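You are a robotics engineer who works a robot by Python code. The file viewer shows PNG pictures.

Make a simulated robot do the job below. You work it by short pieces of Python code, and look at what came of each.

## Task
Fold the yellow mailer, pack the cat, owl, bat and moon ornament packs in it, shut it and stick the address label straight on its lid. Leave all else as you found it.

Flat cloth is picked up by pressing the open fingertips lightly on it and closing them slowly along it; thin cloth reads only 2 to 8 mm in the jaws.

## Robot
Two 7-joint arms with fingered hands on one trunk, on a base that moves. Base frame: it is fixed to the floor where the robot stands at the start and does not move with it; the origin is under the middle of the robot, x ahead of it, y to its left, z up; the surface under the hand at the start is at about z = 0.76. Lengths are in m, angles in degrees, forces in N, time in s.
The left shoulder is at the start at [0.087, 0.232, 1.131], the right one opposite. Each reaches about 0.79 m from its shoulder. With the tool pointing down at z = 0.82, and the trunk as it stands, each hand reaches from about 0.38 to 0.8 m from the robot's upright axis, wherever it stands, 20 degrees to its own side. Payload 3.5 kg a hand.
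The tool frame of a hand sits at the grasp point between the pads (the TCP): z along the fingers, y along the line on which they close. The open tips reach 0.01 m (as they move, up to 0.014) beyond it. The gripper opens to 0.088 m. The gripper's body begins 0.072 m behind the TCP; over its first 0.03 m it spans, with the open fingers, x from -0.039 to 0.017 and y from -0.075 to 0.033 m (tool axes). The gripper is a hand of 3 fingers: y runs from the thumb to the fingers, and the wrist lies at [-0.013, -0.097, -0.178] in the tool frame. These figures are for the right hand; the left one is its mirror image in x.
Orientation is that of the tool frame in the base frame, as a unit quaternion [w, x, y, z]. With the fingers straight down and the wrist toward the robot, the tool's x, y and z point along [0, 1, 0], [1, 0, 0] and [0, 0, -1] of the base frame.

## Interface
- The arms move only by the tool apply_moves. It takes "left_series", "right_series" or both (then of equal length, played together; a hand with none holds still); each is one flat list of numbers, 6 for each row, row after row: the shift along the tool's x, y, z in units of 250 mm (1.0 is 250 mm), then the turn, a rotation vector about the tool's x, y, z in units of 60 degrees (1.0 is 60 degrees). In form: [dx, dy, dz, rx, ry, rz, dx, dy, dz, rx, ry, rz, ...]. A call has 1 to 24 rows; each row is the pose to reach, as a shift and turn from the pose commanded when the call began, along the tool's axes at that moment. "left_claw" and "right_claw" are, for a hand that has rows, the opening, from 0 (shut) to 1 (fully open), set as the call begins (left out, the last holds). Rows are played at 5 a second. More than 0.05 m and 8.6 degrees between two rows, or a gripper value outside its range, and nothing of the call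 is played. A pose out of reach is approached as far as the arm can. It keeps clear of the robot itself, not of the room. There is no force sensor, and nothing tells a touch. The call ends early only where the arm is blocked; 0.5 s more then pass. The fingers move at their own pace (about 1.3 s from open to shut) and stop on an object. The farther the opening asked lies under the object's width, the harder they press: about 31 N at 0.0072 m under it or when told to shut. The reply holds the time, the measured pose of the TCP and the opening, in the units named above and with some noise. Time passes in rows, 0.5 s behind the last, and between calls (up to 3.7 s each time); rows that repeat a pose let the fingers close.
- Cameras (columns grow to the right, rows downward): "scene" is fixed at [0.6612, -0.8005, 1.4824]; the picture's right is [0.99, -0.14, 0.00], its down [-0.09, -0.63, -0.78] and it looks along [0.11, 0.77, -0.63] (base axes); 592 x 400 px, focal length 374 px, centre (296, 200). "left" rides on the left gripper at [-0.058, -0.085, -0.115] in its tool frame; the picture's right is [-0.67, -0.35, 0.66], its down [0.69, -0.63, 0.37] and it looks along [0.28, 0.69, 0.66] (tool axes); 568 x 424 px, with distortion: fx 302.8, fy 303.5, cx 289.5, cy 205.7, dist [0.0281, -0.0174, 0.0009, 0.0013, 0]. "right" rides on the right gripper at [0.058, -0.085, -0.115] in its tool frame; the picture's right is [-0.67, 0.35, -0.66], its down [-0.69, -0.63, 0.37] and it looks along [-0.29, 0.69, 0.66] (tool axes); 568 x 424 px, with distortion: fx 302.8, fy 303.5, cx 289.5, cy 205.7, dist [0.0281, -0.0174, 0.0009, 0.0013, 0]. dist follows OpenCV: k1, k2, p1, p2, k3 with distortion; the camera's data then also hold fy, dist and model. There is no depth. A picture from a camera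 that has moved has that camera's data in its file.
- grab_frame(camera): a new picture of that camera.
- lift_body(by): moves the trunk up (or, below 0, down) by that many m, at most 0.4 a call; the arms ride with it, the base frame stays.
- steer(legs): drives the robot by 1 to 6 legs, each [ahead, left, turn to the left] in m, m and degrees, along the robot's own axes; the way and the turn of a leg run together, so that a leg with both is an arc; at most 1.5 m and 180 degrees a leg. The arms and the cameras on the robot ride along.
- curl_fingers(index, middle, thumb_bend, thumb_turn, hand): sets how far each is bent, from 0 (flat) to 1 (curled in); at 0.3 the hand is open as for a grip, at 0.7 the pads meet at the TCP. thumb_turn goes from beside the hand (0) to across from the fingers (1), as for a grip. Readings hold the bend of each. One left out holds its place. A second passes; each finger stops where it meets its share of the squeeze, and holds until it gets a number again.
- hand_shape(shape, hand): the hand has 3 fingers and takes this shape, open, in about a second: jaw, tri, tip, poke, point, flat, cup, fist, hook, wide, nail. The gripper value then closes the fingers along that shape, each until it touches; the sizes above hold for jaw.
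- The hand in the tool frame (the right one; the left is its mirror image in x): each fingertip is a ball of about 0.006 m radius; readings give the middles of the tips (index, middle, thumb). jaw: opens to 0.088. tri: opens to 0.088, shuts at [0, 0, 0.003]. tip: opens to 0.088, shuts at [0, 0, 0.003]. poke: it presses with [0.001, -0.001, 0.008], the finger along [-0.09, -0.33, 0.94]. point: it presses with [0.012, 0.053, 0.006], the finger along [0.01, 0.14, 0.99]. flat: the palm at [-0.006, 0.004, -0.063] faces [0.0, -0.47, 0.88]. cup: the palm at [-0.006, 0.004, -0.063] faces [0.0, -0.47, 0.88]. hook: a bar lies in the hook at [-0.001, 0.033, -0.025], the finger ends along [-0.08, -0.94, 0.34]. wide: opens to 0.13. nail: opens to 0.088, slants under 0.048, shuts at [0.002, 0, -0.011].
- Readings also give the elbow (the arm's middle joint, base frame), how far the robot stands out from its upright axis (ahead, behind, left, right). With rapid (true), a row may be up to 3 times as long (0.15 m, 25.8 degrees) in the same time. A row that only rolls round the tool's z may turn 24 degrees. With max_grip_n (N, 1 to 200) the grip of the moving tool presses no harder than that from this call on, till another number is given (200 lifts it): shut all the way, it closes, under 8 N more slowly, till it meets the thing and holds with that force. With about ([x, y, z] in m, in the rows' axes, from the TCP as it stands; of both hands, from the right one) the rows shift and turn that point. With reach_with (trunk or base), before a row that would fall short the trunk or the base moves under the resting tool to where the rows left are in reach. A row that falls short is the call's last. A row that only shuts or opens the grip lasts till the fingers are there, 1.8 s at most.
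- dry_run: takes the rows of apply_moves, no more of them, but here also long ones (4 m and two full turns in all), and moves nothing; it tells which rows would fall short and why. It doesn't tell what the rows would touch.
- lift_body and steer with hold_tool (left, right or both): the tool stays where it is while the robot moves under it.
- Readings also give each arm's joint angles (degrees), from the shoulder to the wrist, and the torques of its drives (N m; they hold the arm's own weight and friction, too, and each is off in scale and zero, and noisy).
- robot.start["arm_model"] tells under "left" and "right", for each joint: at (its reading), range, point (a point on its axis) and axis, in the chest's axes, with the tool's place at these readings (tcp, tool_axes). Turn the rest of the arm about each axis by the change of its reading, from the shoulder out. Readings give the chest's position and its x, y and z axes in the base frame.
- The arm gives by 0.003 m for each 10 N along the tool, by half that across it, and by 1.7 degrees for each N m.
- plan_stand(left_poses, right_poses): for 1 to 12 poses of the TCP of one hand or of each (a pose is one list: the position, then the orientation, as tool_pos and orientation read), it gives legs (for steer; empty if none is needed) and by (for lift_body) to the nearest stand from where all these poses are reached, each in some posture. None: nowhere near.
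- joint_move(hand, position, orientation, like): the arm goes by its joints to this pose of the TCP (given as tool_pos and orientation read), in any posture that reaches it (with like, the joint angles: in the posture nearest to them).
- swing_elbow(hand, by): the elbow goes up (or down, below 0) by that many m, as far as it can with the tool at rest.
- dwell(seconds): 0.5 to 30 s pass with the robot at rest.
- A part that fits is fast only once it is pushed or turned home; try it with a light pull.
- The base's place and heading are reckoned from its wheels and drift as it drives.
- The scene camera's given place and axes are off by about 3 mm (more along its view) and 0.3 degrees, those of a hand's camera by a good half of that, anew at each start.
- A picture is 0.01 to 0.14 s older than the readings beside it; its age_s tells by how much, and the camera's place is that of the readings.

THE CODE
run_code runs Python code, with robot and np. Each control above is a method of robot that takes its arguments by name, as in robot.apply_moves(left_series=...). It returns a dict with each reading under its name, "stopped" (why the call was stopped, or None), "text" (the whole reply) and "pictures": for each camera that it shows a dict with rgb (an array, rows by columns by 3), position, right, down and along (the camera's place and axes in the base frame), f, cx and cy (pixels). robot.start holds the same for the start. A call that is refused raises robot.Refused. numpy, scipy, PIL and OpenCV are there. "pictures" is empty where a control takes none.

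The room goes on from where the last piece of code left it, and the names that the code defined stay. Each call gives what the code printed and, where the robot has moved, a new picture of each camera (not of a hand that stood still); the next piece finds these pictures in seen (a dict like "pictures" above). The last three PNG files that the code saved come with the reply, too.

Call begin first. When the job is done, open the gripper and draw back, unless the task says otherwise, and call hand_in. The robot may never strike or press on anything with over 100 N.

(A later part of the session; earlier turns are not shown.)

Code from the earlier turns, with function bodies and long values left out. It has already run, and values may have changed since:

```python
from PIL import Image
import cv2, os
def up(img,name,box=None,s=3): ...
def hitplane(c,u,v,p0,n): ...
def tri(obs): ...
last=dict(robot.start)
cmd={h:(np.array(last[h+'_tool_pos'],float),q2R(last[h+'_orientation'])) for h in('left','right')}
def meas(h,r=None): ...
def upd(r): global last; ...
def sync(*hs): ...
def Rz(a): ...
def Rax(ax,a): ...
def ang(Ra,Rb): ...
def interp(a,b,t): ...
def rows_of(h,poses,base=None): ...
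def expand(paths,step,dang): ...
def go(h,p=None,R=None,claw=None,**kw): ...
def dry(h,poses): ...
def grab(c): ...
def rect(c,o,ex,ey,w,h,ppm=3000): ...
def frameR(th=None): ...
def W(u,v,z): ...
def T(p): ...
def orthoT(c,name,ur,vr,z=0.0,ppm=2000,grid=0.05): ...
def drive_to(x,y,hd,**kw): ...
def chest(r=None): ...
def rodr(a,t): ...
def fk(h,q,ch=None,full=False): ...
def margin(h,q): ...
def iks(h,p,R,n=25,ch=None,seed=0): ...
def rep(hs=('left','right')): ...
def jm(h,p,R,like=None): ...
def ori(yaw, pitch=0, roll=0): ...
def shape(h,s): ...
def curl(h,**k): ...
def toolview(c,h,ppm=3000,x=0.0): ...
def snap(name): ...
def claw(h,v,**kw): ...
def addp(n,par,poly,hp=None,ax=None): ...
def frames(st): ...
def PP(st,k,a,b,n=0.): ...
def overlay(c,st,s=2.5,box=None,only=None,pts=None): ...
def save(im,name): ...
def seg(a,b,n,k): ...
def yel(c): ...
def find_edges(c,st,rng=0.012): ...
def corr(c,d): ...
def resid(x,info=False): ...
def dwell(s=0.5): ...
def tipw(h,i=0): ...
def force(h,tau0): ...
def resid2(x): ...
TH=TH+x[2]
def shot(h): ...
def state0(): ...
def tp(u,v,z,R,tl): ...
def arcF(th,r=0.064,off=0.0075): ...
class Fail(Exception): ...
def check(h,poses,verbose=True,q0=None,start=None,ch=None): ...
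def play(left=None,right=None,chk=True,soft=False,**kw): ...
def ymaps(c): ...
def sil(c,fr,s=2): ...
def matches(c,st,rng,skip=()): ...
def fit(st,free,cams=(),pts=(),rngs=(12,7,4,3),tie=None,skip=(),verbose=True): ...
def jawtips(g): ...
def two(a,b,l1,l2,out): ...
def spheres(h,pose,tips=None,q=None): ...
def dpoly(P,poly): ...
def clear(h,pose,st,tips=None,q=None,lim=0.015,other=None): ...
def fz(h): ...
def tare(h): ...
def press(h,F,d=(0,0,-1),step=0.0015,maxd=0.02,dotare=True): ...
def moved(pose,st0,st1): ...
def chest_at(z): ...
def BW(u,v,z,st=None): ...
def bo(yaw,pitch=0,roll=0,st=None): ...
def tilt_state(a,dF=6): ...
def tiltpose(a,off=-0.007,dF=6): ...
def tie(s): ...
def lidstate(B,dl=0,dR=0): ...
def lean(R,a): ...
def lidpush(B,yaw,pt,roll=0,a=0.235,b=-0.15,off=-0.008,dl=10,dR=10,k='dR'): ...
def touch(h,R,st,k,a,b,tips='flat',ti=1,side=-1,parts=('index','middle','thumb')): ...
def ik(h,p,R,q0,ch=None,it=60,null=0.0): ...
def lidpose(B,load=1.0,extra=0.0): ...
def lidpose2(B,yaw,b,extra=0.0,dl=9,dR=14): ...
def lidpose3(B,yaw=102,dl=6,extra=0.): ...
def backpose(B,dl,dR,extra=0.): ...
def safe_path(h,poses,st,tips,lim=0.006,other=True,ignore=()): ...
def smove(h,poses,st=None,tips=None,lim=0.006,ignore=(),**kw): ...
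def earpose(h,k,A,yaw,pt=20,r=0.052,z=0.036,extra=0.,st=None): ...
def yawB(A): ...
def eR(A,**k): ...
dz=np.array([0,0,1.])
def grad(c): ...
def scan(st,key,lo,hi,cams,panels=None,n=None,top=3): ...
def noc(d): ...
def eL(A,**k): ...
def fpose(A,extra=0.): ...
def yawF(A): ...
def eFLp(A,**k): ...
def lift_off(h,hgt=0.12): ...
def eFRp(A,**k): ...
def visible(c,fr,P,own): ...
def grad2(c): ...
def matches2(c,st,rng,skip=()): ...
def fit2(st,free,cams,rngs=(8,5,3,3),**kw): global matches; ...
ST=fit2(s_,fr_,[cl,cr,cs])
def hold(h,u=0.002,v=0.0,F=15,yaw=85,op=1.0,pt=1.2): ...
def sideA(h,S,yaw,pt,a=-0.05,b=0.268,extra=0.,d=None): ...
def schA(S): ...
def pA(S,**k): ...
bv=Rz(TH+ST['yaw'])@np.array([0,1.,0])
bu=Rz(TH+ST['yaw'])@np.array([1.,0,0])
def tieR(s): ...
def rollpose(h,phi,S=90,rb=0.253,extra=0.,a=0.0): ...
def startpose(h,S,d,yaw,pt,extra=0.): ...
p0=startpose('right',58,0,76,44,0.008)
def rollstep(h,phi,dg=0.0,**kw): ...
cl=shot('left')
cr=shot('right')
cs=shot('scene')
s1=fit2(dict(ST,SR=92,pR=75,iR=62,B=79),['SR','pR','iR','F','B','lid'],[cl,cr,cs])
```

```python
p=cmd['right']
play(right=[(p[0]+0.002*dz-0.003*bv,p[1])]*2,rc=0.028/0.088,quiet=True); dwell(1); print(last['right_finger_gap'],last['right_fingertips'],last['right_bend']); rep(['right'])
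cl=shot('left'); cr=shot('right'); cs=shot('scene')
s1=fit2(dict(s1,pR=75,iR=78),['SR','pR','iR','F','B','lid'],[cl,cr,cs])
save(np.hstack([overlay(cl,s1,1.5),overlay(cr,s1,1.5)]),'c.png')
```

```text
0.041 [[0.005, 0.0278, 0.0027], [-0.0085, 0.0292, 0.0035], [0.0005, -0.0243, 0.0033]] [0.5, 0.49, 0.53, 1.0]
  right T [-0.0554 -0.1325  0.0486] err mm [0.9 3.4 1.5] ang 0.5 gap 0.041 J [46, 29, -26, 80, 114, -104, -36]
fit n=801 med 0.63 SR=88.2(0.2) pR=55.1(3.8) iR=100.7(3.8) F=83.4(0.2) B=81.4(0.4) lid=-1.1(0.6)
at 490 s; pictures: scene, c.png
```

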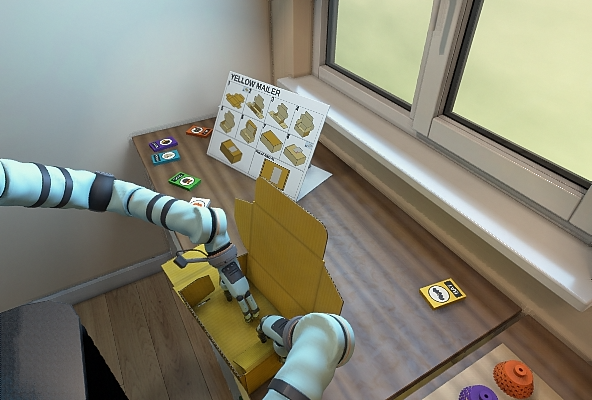

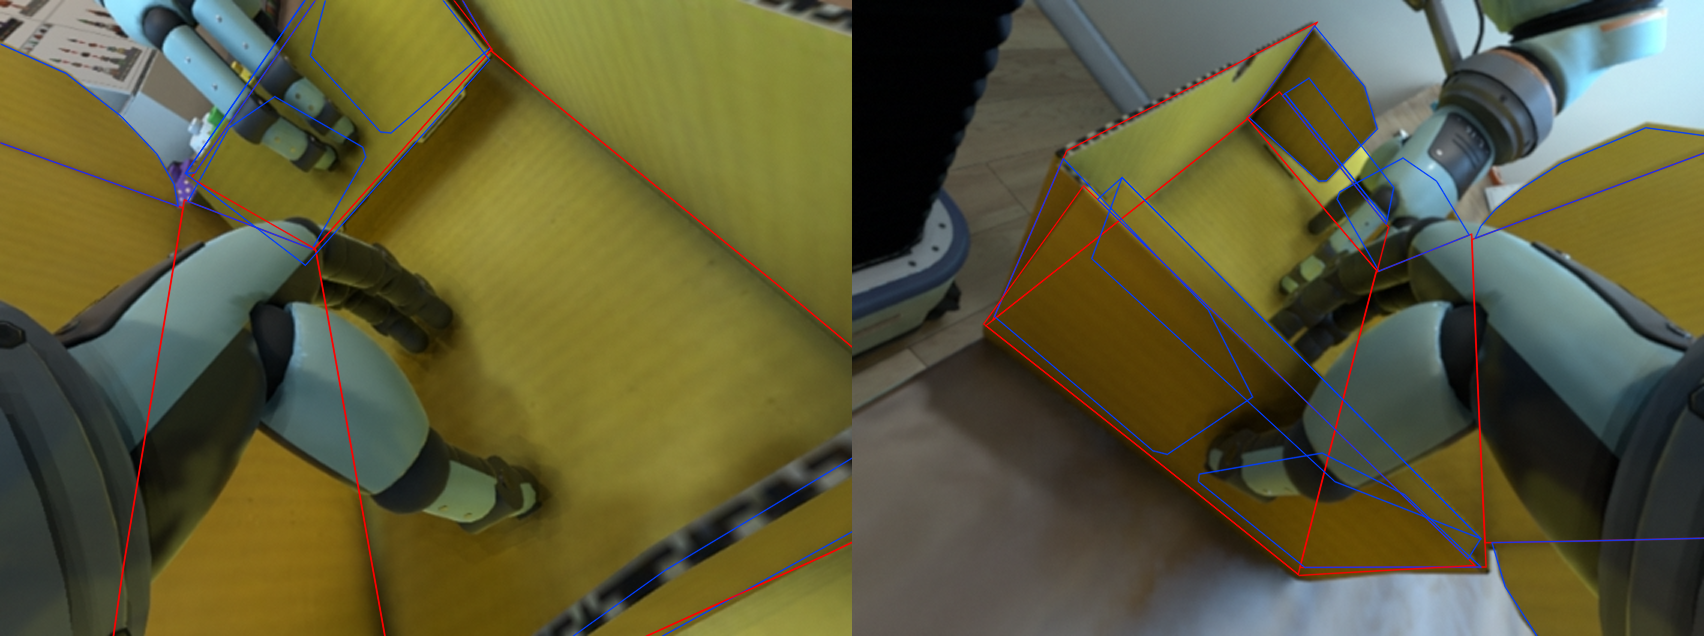

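```python
tare('right')
curl('right',index=0.6,middle=0.6); print(fz('right').round(1)); print(last['text'][:200])
p=cmd['right']
play(right=[(p[0]-0.004*bv-0.001*dz,p[1])],quiet=True); print(last['right_finger_gap'],last['right_fingertips'],last['right_bend'],fz('right').round(1)); rep(['right'])
cl=shot('left'); cr=shot('right')
save(np.hstack([overlay(cl,s1,1.5,only=['iR','SR']),overlay(cr,s1,1.5,only=['iR','SR'])]),'c.png')
```

```text
right [0.53, 0.52, 0.53, 1.0] [[0.0062, 0.0221, 0.0047], [-0.0091, 0.0257, 0.0048], [-0.0002, -0.0243, 0.0027]] 0.0343
[ 1.3  4.1 -1. ]
time_s: 491.1
left_tool_pos: [0.6102, -0.3023, 0.7725]
left_orientation: [0.005, 0.95, 0.312, 0.004]
left_finger_gap: 0.0585
left_shape: jaw
left_bend: [0.43, 0.43, 0.43, 0.99]
left_fingertips: [[-0.0
0.0337 [[0.0055, 0.0242, 0.0035], [-0.0091, 0.0268, 0.0045], [-0.0008, -0.0244, 0.0016]] [0.53, 0.51, 0.54, 1.0] [ 0.1  7.6 -0.7]
  right T [-0.0553 -0.134   0.0488] err mm [0.1 5.8 2.7] ang 0.7 gap 0.0337 J [45, 29, -25, 80, 114, -104, -36]
at 492 s; pictures: scene, right, c.png
```

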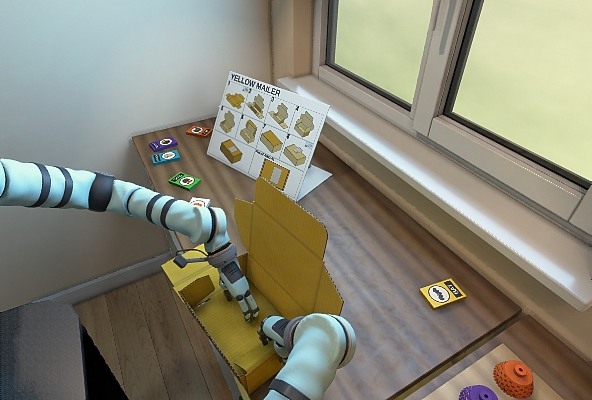

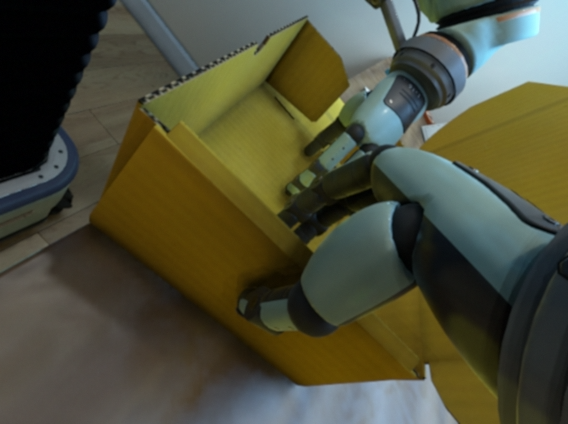

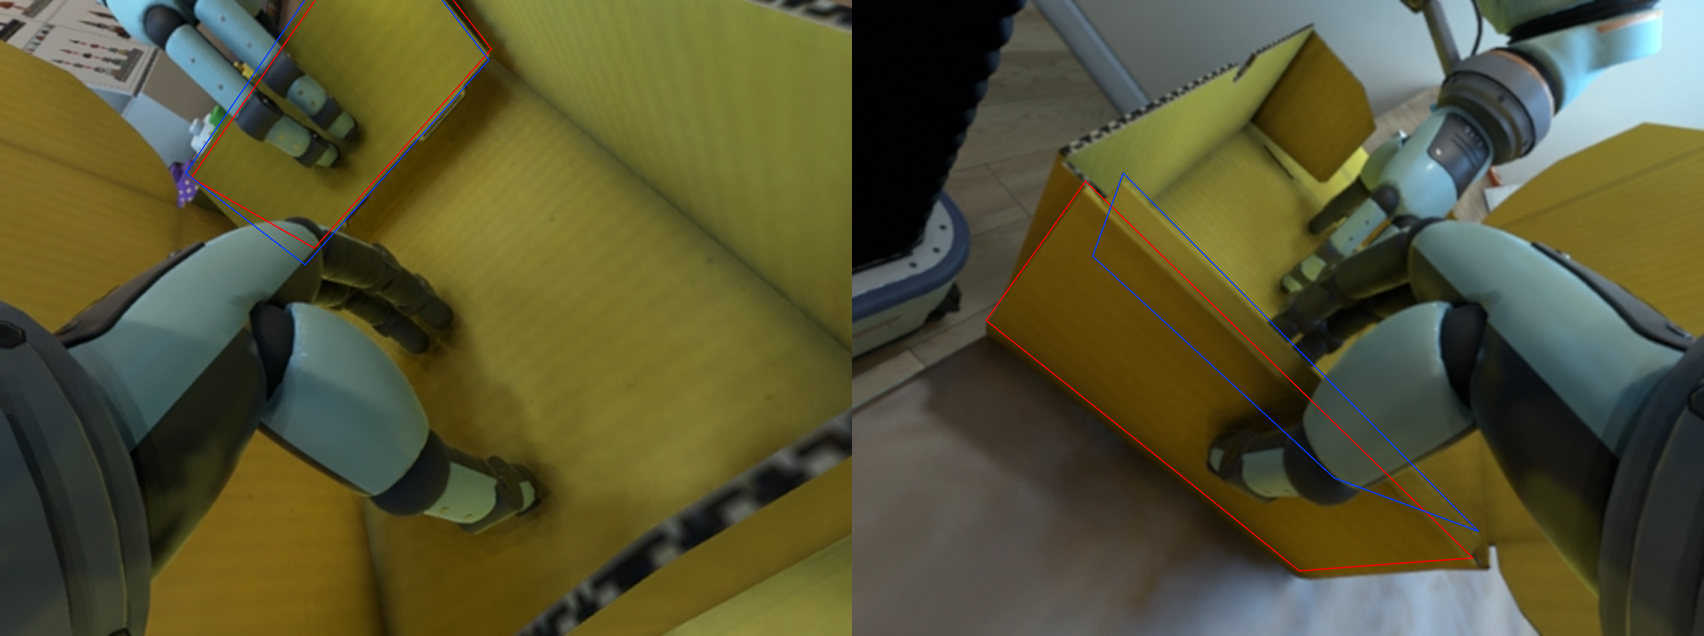

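```python
p=cmd['right']; play(right=[(p[0]+0.005*bv+0.001*dz,p[1])],quiet=True); print(fz('right').round(1),last['right_fingertips'])
crs=[shot('right') for i in range(4)]; cr=dict(crs[-1]); cr['rgb']=np.mean([np.asarray(c['rgb'],float) for c in crs],0).astype(np.uint8)
cl=shot('left')
def zoom(c,box,s,gamma=0.7):
    a=(255*(np.asarray(c['rgb'],float)/255)**gamma).astype(np.uint8); return np.array(Image.fromarray(a).crop(box).resize((int((box[2]-box[0])*s),int((box[3]-box[1])*s)),Image.BICUBIC))
save(np.hstack([zoom(cr,(125,80,225,180),8),zoom(cr,(350,300,450,400),8)]),'a.png'); save(zoom(cl,(80,40,220,180),6),'b.png')
```

```text
[-0.7  0.5  0.1] [[0.0061, 0.0231, 0.0039], [-0.0086, 0.0252, 0.0049], [0.0001, -0.025, 0.0031]]
at 492 s; pictures: scene, a.png, b.png
```

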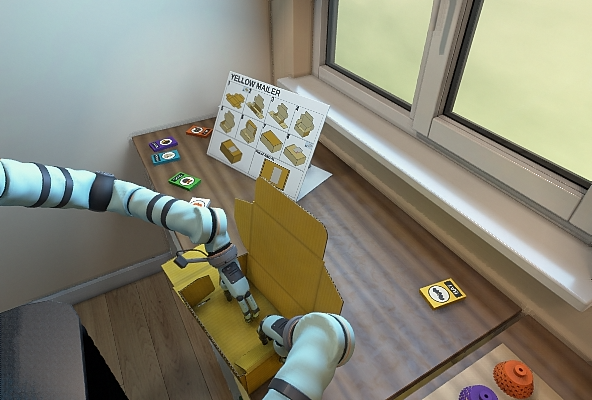

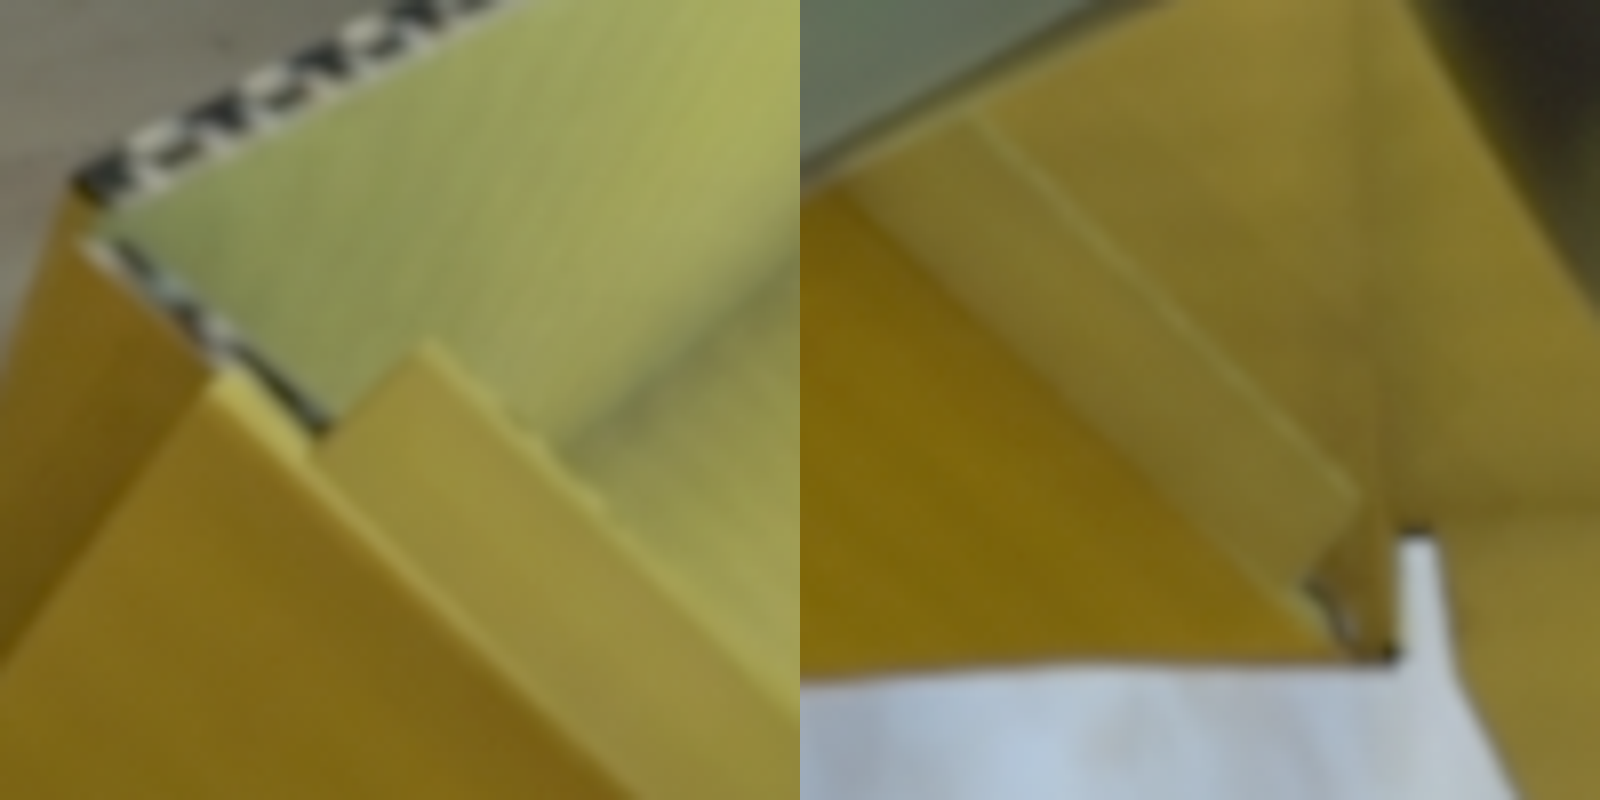

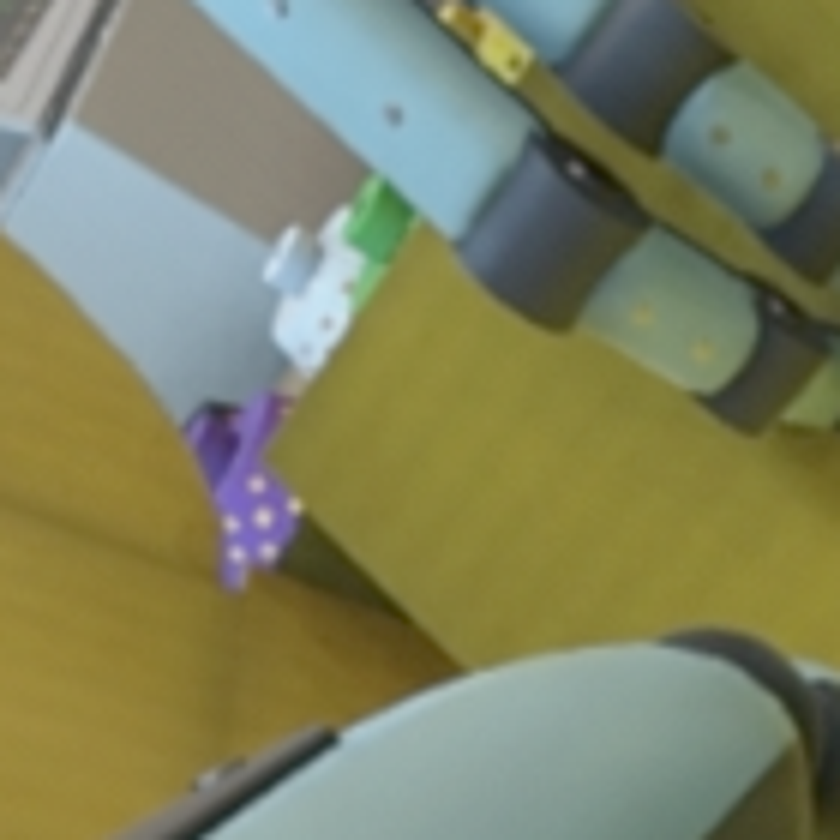

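```python
def pivot(pose,c,ax,a):
    M=Rax(ax,a); return (M@(pose[0]-c)+c,M@pose[1])
def boxc(p): return Rz(-(TH+ST['yaw']))@(p-W(ST['u'],ST['v'],0))
def info(h):
    print('tips',[ (boxc(tipw(h,i))*1000).round(0).tolist() for i in range(3)],'bend',last[h+'_bend'],'F',(Rz(-ST['yaw'])@fz(h)).round(1),'err',(Rz(-(TH+ST['yaw']))@(meas(h)[0]-cmd[h][0])*1000).round(1))
info('right')
for k in range(2):
    c_=tipw('right',2); play(right=[pivot(cmd['right'],c_,bu,-4)],quiet=True,dang=2); info('right')
cl=shot('left'); cr=shot('right')
save(np.hstack([overlay(cl,s1,1.5,only=['iR','SR']),overlay(cr,s1,1.5,only=['iR','SR'])]),'c.png')
```

```text
tips [[-6.0, -80.0, 47.0], [9.0, -78.0, 46.0], [0.0, -128.0, 43.0]] bend [0.54, 0.52, 0.53, 1.0] F [-0.6  0.6  0.1] err [0.3 1.3 1.4]
tips [[-4.0, -78.0, 45.0], [11.0, -78.0, 45.0], [1.0, -127.0, 44.0]] bend [0.55, 0.54, 0.54, 1.0] F [-2.1  0.4  4. ] err [1.8 3.5 2.4]
tips [[-6.0, -80.0, 44.0], [10.0, -77.0, 44.0], [1.0, -127.0, 46.0]] bend [0.56, 0.54, 0.53, 1.0] F [-1.3  0.2  8.6] err [0.7 4.7 4.2]
at 494 s; pictures: scene, right, c.png
```

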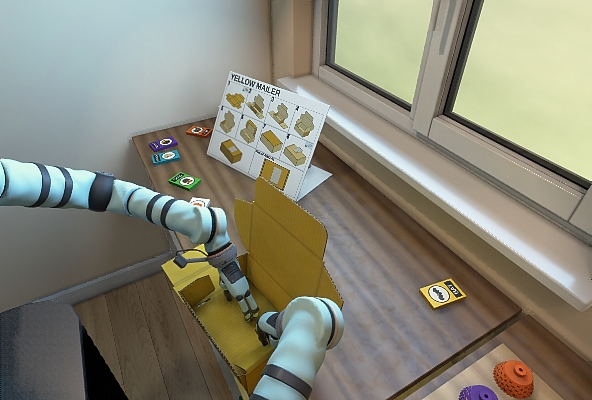

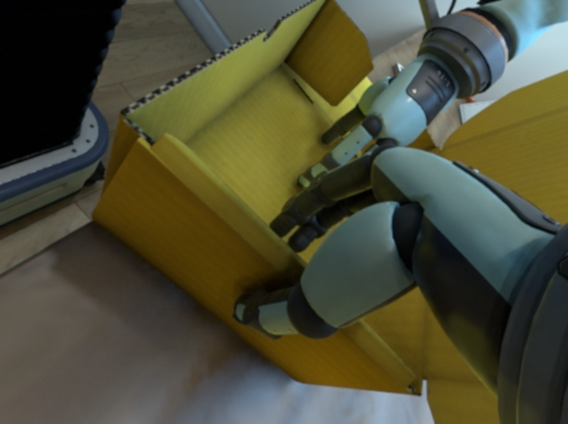

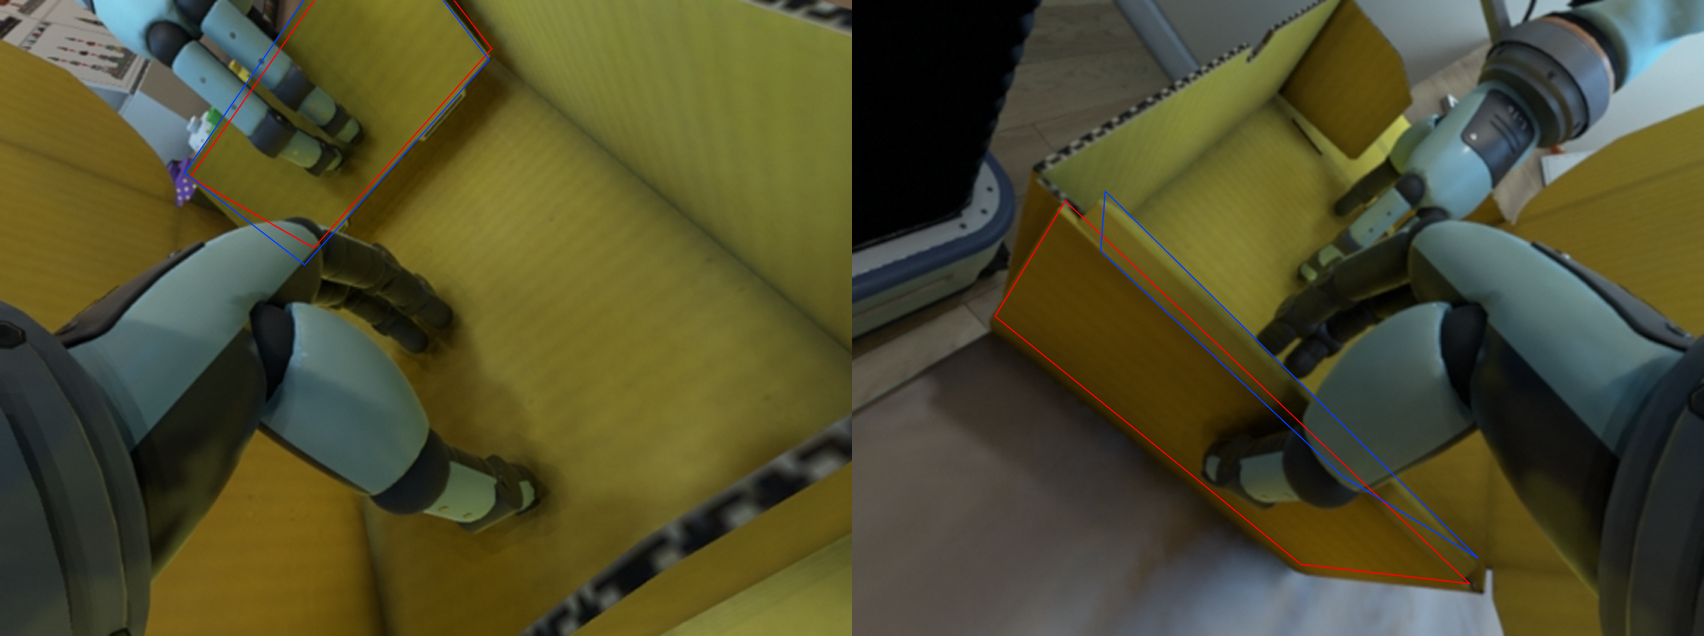

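```python
play(right=[rollpose('right',135)[0]],quiet=True,rc=0.05/0.088,step=0.005); info('right')
cl1=shot('left')
play(right=[rollpose('right',120)[0]],quiet=True,rc=0.058/0.088,step=0.005); info('right')
cl2=shot('left')
play(right=[rollpose('right',f)[0] for f in (105,90,75)],quiet=True,step=0.006); info('right')
cl3=shot('left'); cr3=shot('right')
save(np.vstack([np.hstack([zoom(c,(80,0,400,240),2.5) for c in (cl1,cl2)]),np.hstack([zoom(cl3,(80,0,400,240),2.5),zoom(cr3,(40,60,360,300),2.5)])]),'a.png')
```

```text
tips [[-4.0, -70.0, 50.0], [10.0, -70.0, 52.0], [1.0, -133.0, 42.0]] bend [0.49, 0.48, 0.48, 1.0] F [ 1.9 -2.9 -5.3] err [1.6 0.6 0.3]
tips [[-4.0, -63.0, 64.0], [10.0, -63.0, 64.0], [2.0, -132.0, 47.0]] bend [0.44, 0.43, 0.43, 0.99] F [ 2.6 -3.2 -6.7] err [ 1.2  0.5 -0.8]
tips [[-5.0, -68.0, 104.0], [9.0, -68.0, 104.0], [0.0, -129.0, 70.0]] bend [0.44, 0.43, 0.45, 0.99] F [ 4.8 -2.5 -8.2] err [0.4 1.3 0.3]
at 498 s; pictures: scene, right, a.png
```

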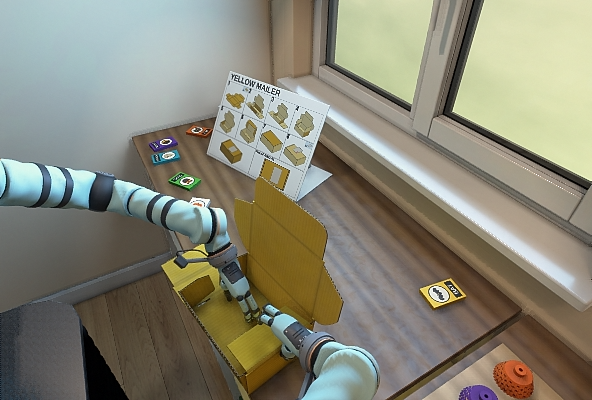

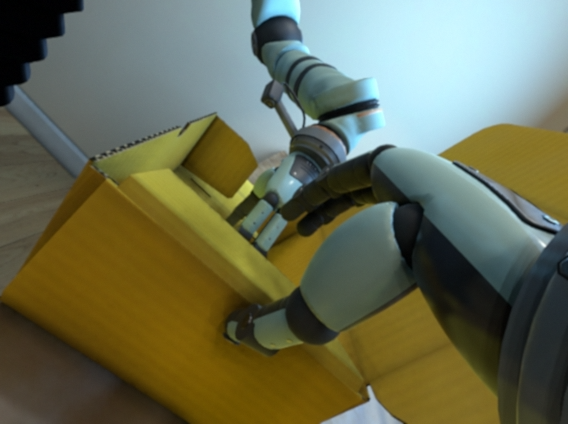

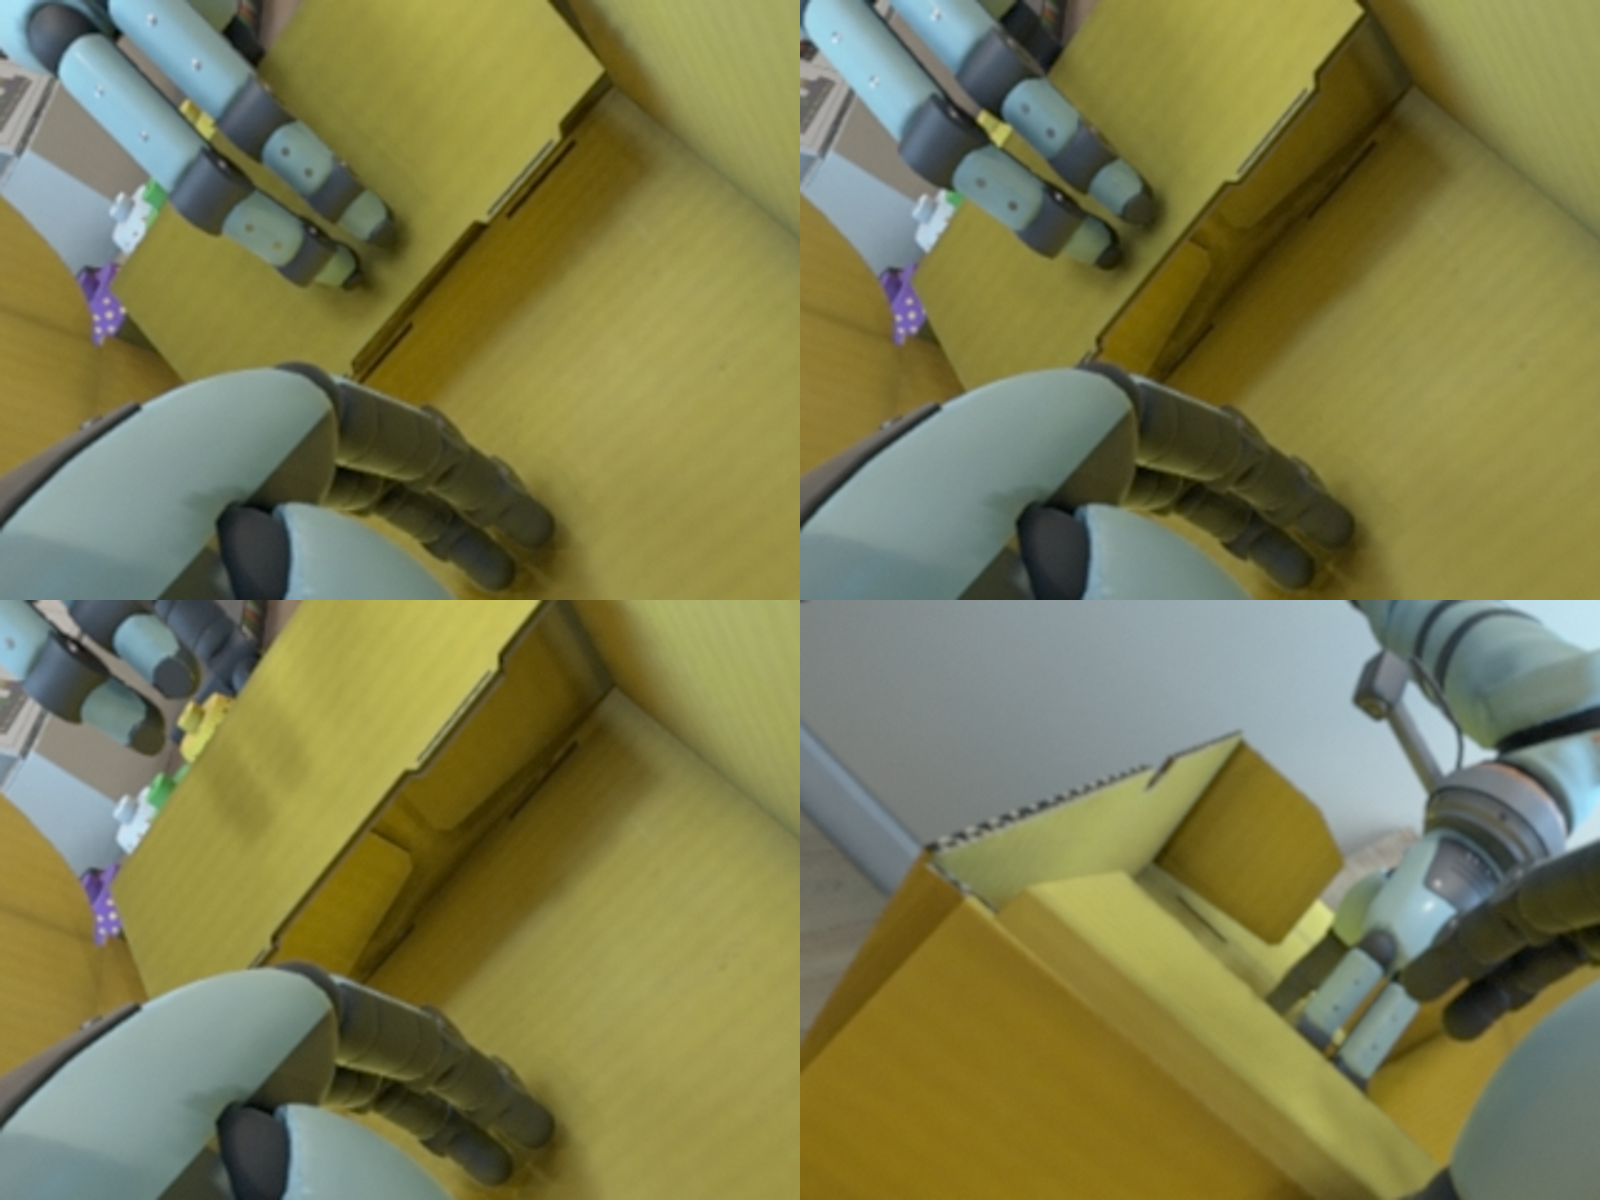

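```python
s2=fit2(dict(ST,SR=85,pR=40,iR=70,B=81,F=83,eBR=92,eFR=88),['SR','pR','iR','F','B','lid','eBR','eFR'],[cl3,cr3,shot('scene')])
ST=dict(s2)
p=cmd['right']; play(right=[(p[0]-0.04*bv+0.03*dz,p[1])],step=0.01,quiet=True)
play(right=[(BW(-0.02,-0.2,0.15),bo(55,10)),(BW(-0.055,-0.17,0.10),bo(20,15))],rc=1.0)
cr=shot('right'); cl=shot('left'); cs=shot('scene')
s3=fit2(dict(s2,SR=72),['SR','pR','iR','F','B','lid','eBR','eFR'],[cl,cr,cs],rngs=(12,8,5,3,3))
save(np.hstack([overlay(cl,s3,1.5),overlay(cr,s3,1.5)]),'c.png'); save(zoom(cr,(0,0,400,424),2.6),'a.png')
```

```text
fit n=831 med 0.63 SR=86.3(0.2) pR=69.3(3.6) iR=40.3(3.9) F=83.1(0.2) B=81.5(0.3) lid=-0.9(0.5) eBR=91.0(1.1) eFR=90.3(1.1)
  right T [-0.0972 -0.2092  0.0984] err mm [-0.1  0.5 -1.6] ang 0.2 gap 0.0883 J [14, 35, -11, 128, 59, -79, 27]
fit n=780 med 0.58 SR=67.4(0.2) pR=25.6(3.2) iR=84.4(3.2) F=83.1(0.2) B=80.9(0.3) lid=-0.2(0.4) eBR=86.0(1.1) eFR=85.1(0.5)
at 502 s; pictures: scene, right, c.png, a.png
```

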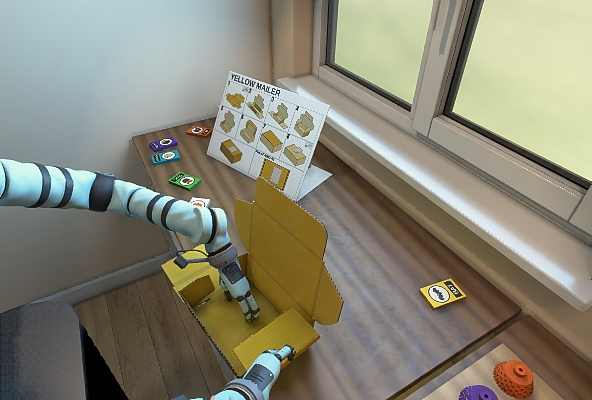

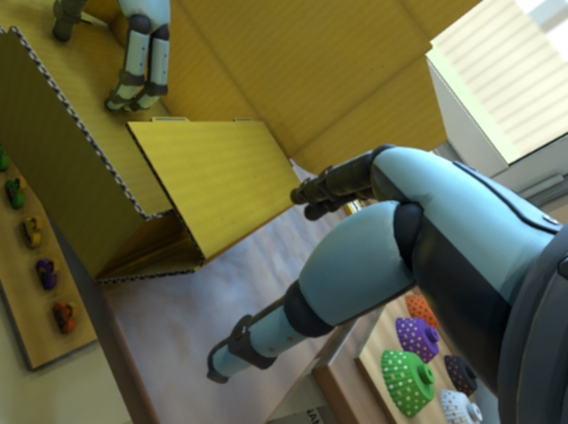

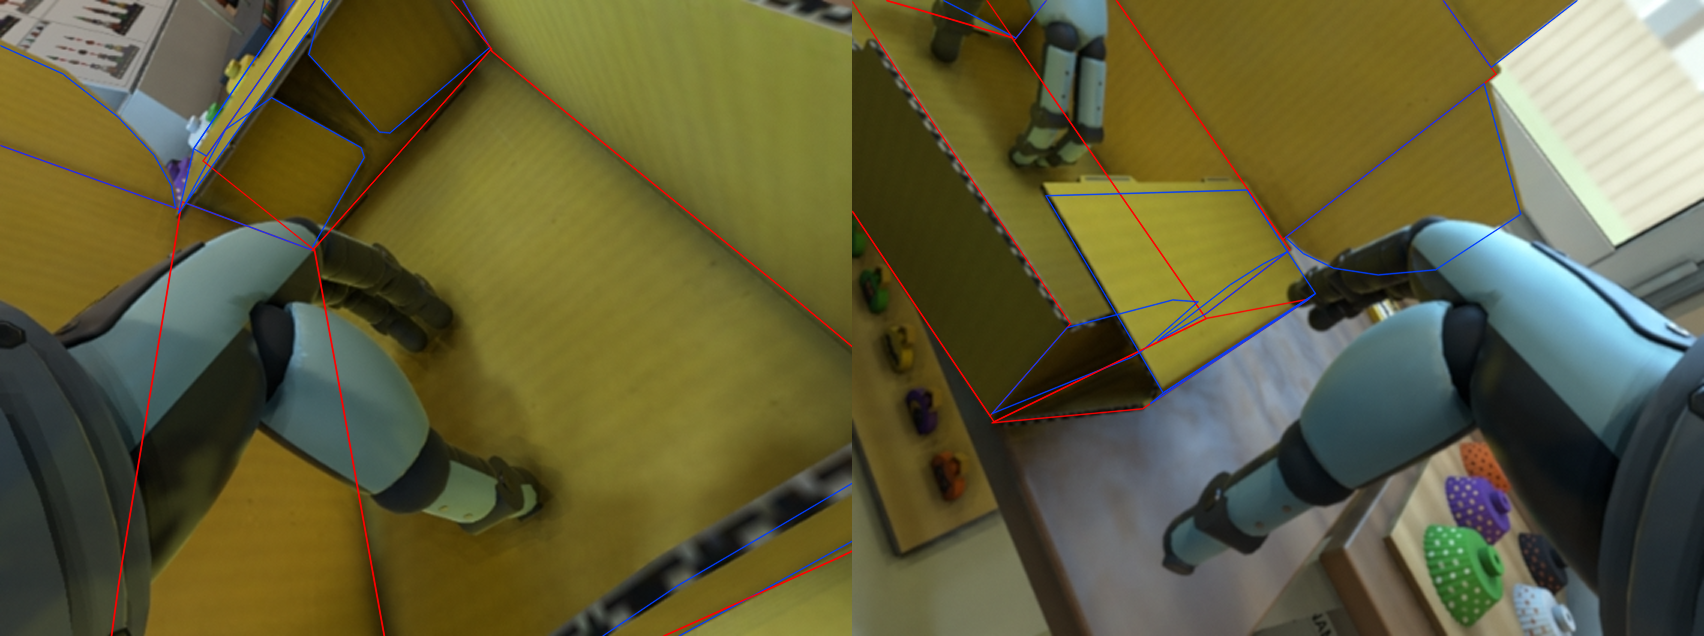

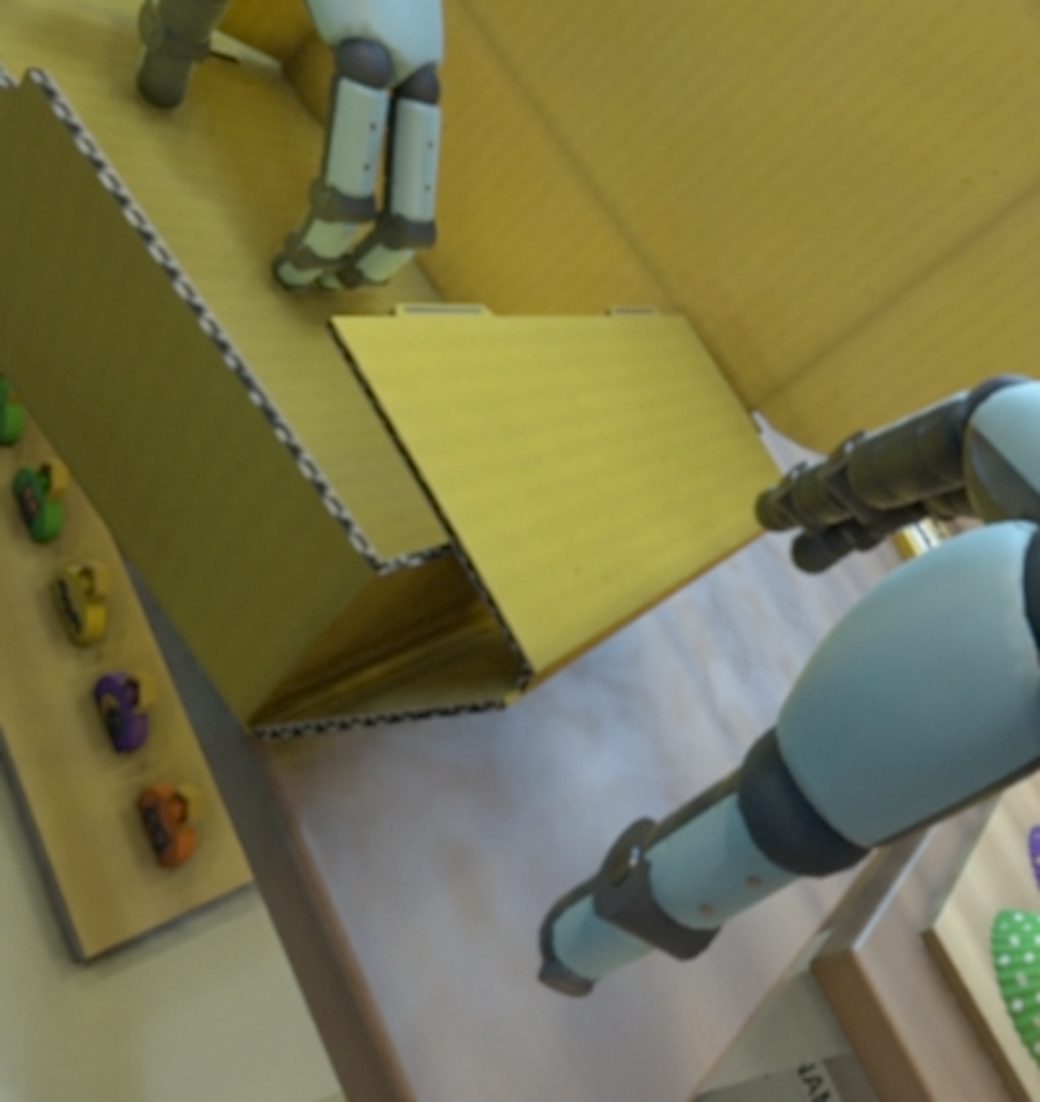

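```python
def avgshot(h,n=4):
    cs_=[shot(h) for i in range(n)]; c=dict(cs_[-1]); c['rgb']=np.mean([np.asarray(k['rgb'],float) for k in cs_],0).astype(np.uint8); c['position']=np.mean([k['position'] for k in cs_],0)
    for a in('right','down','along'): c[a]=np.mean([k[a] for k in cs_],0)
    return c
ST=dict(s3)
play(right=[(BW(-0.075,-0.205,0.055),bo(10,25))],step=0.015)
cr=avgshot('right')
im=rect(cr,BW(-0.074,-0.06,0.12),-bv,-dz,0.12,0.13,8000); im=(255*(im/255.)**0.7).astype(np.uint8).copy()
for k in range(0,960,80): cv2.line(im,(k,0),(k,8),(255,0,0),1); cv2.putText(im,'%d'%(60+k/8),(k+2,22),0,0.45,(255,0,0),1)
for k in range(0,1040,80): cv2.line(im,(0,k),(8,k),(255,0,0),1); cv2.putText(im,'%d'%(120-k/8),(10,k+4),0,0.45,(255,0,0),1)
save(im,'a.png')
```

```text
right T [-0.108  -0.249   0.0536] err mm [ 1.5 -0.9 -1.4] ang 0.4 gap 0.0883 J [-3, 28, -6, 127, 43, -54, 14]
at 504 s; pictures: scene, right, a.png
```

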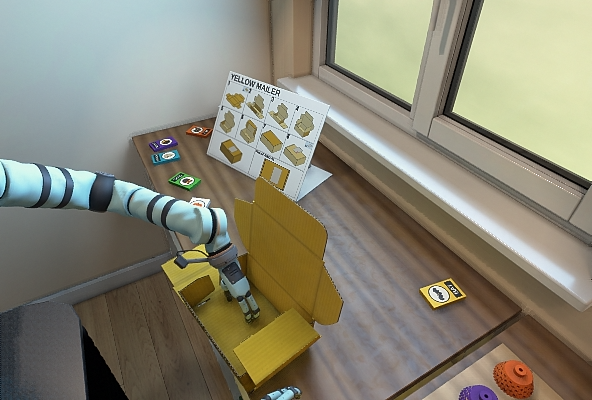

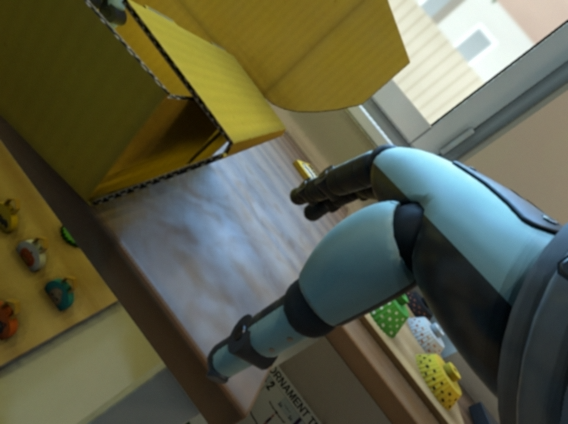

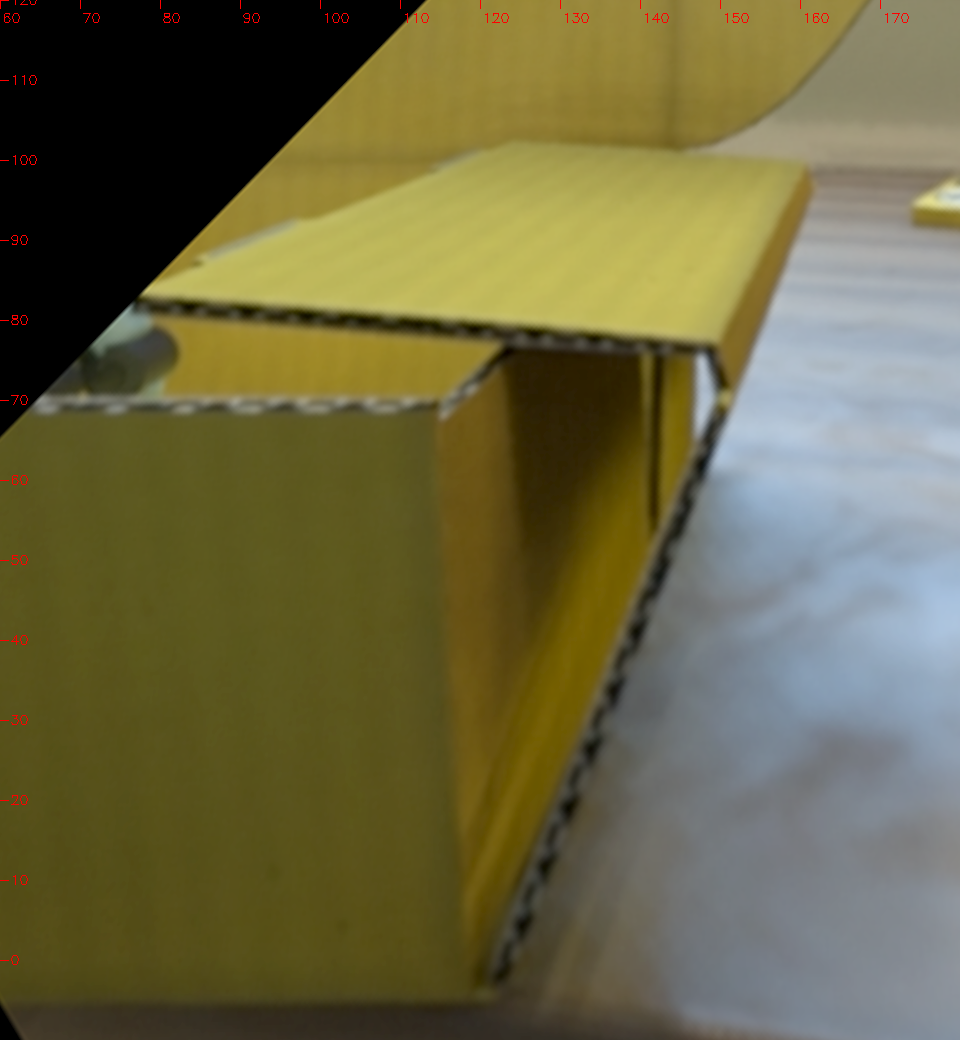

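```python
ST.update(SR=68,pR=43,iR=65,eBR=86,eFR=85)
def rollpose(h,phi,S=90,rb=0.253,extra=0.,a=0.0,zt=None,fp=0.44):
    n='L' if h=='left' else 'R'; sg=1 if h=='left' else -1
    s=dict(ST); p_=max(phi*fp,phi-90); s.update({'S'+n:S,'p'+n:p_,'i'+n:phi-p_})
    Pf=PP(s,'i'+n,a,sg*rb,-0.0075-extra)
    if phi<=90:
        pt=np.interp(phi+S-90,[-30,20,90],[55,45,26]); d=0.068
        R=bo(-sg*90,pt); c=Pf-R[:,1]*d/2
    else:
        zt=np.interp(phi,[90,135,180],[0.060,0.044,0.032]) if zt is None else zt; Pt=PP(s,'S'+n,a,sg*(0.1194+zt),-0.0078-extra)
        e=Pf-Pt; d=np.linalg.norm(e); pt=np.degrees(np.arcsin(e[2]/d)); R=bo(-sg*90,pt); c=(Pf+Pt)/2
    return (c-R[:,2]*0.003,R),s,d-0.012,pt
po,s,g,pt=rollpose('right',108,68,extra=0.008); print(g,pt)
smove('right',[(BW(-0.06,-0.23,0.11),bo(35,15)),(po[0]-po[1][:,2]*0.05,po[1])],tips='jaw',quiet=True)
smove('right',[po],tips=jawtips(g),rc=g/0.088,lim=0.003,step=0.012)
po,s,g,pt=rollpose('right',110,72,extra=0.001); play(right=[po],rc=g/0.088,step=0.005,quiet=True); tare('right')
play(right=[rollpose('right',110,S,extra=0.001)[0] for S in (78,84,89)],step=0.005); info('right')
po,s,g,pt=rollpose('right',122,90,extra=0.001); play(right=[po],rc=g/0.088,step=0.005,quiet=True); info('right')
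ST.update(SR=89,pR=52,iR=70)
cl=shot('left'); cr=shot('right'); cs=shot('scene'); ST=fit2(ST,['u','v','yaw','SR','iR','F','B','lid','eBL','eFL'],[cl,cr,cs])
save(np.hstack([overlay(cl,ST,1.5),overlay(cr,ST,1.5)]),'c.png')
```

```text
0.06555289518521465 44.17928635994444
  right T [-0.0517 -0.1565  0.0716] err mm [ 0.   1.3 -0.4] ang 0.3 gap 0.0627 J [43, 27, -14, 56, 151, -114, -56]
  right T [-0.0577 -0.1263  0.065 ] err mm [ 0.1  2.8 -0.9] ang 0.4 gap 0.0554 J [44, 29, -22, 76, 126, -102, -44]
tips [[-5.0, -64.0, 74.0], [9.0, -64.0, 73.0], [1.0, -128.0, 50.0]] bend [0.46, 0.45, 0.44, 0.99] F [-0.4 -0.2 -0. ] err [ 0.6  2.7 -0.9]
tips [[-4.0, -83.0, 59.0], [8.0, -81.0, 60.0], [1.0, -126.0, 50.0]] bend [0.6, 0.58, 0.53, 1.0] F [ -1.8 -12.1   3.7] err [ 0.1 -2.5 -1.1]
fit n=803 med 0.73 u=-76.3(0.1) v=-34.5(0.2) yaw=11.8(0.1) SR=90.3(0.3) iR=78.8(1.9) F=83.3(0.2) B=84.9(0.3) lid=-1.7(0.4) eBL=83.6(2.6) eFL=82.6(0.6)
at 513 s; pictures: scene, right, c.png
```

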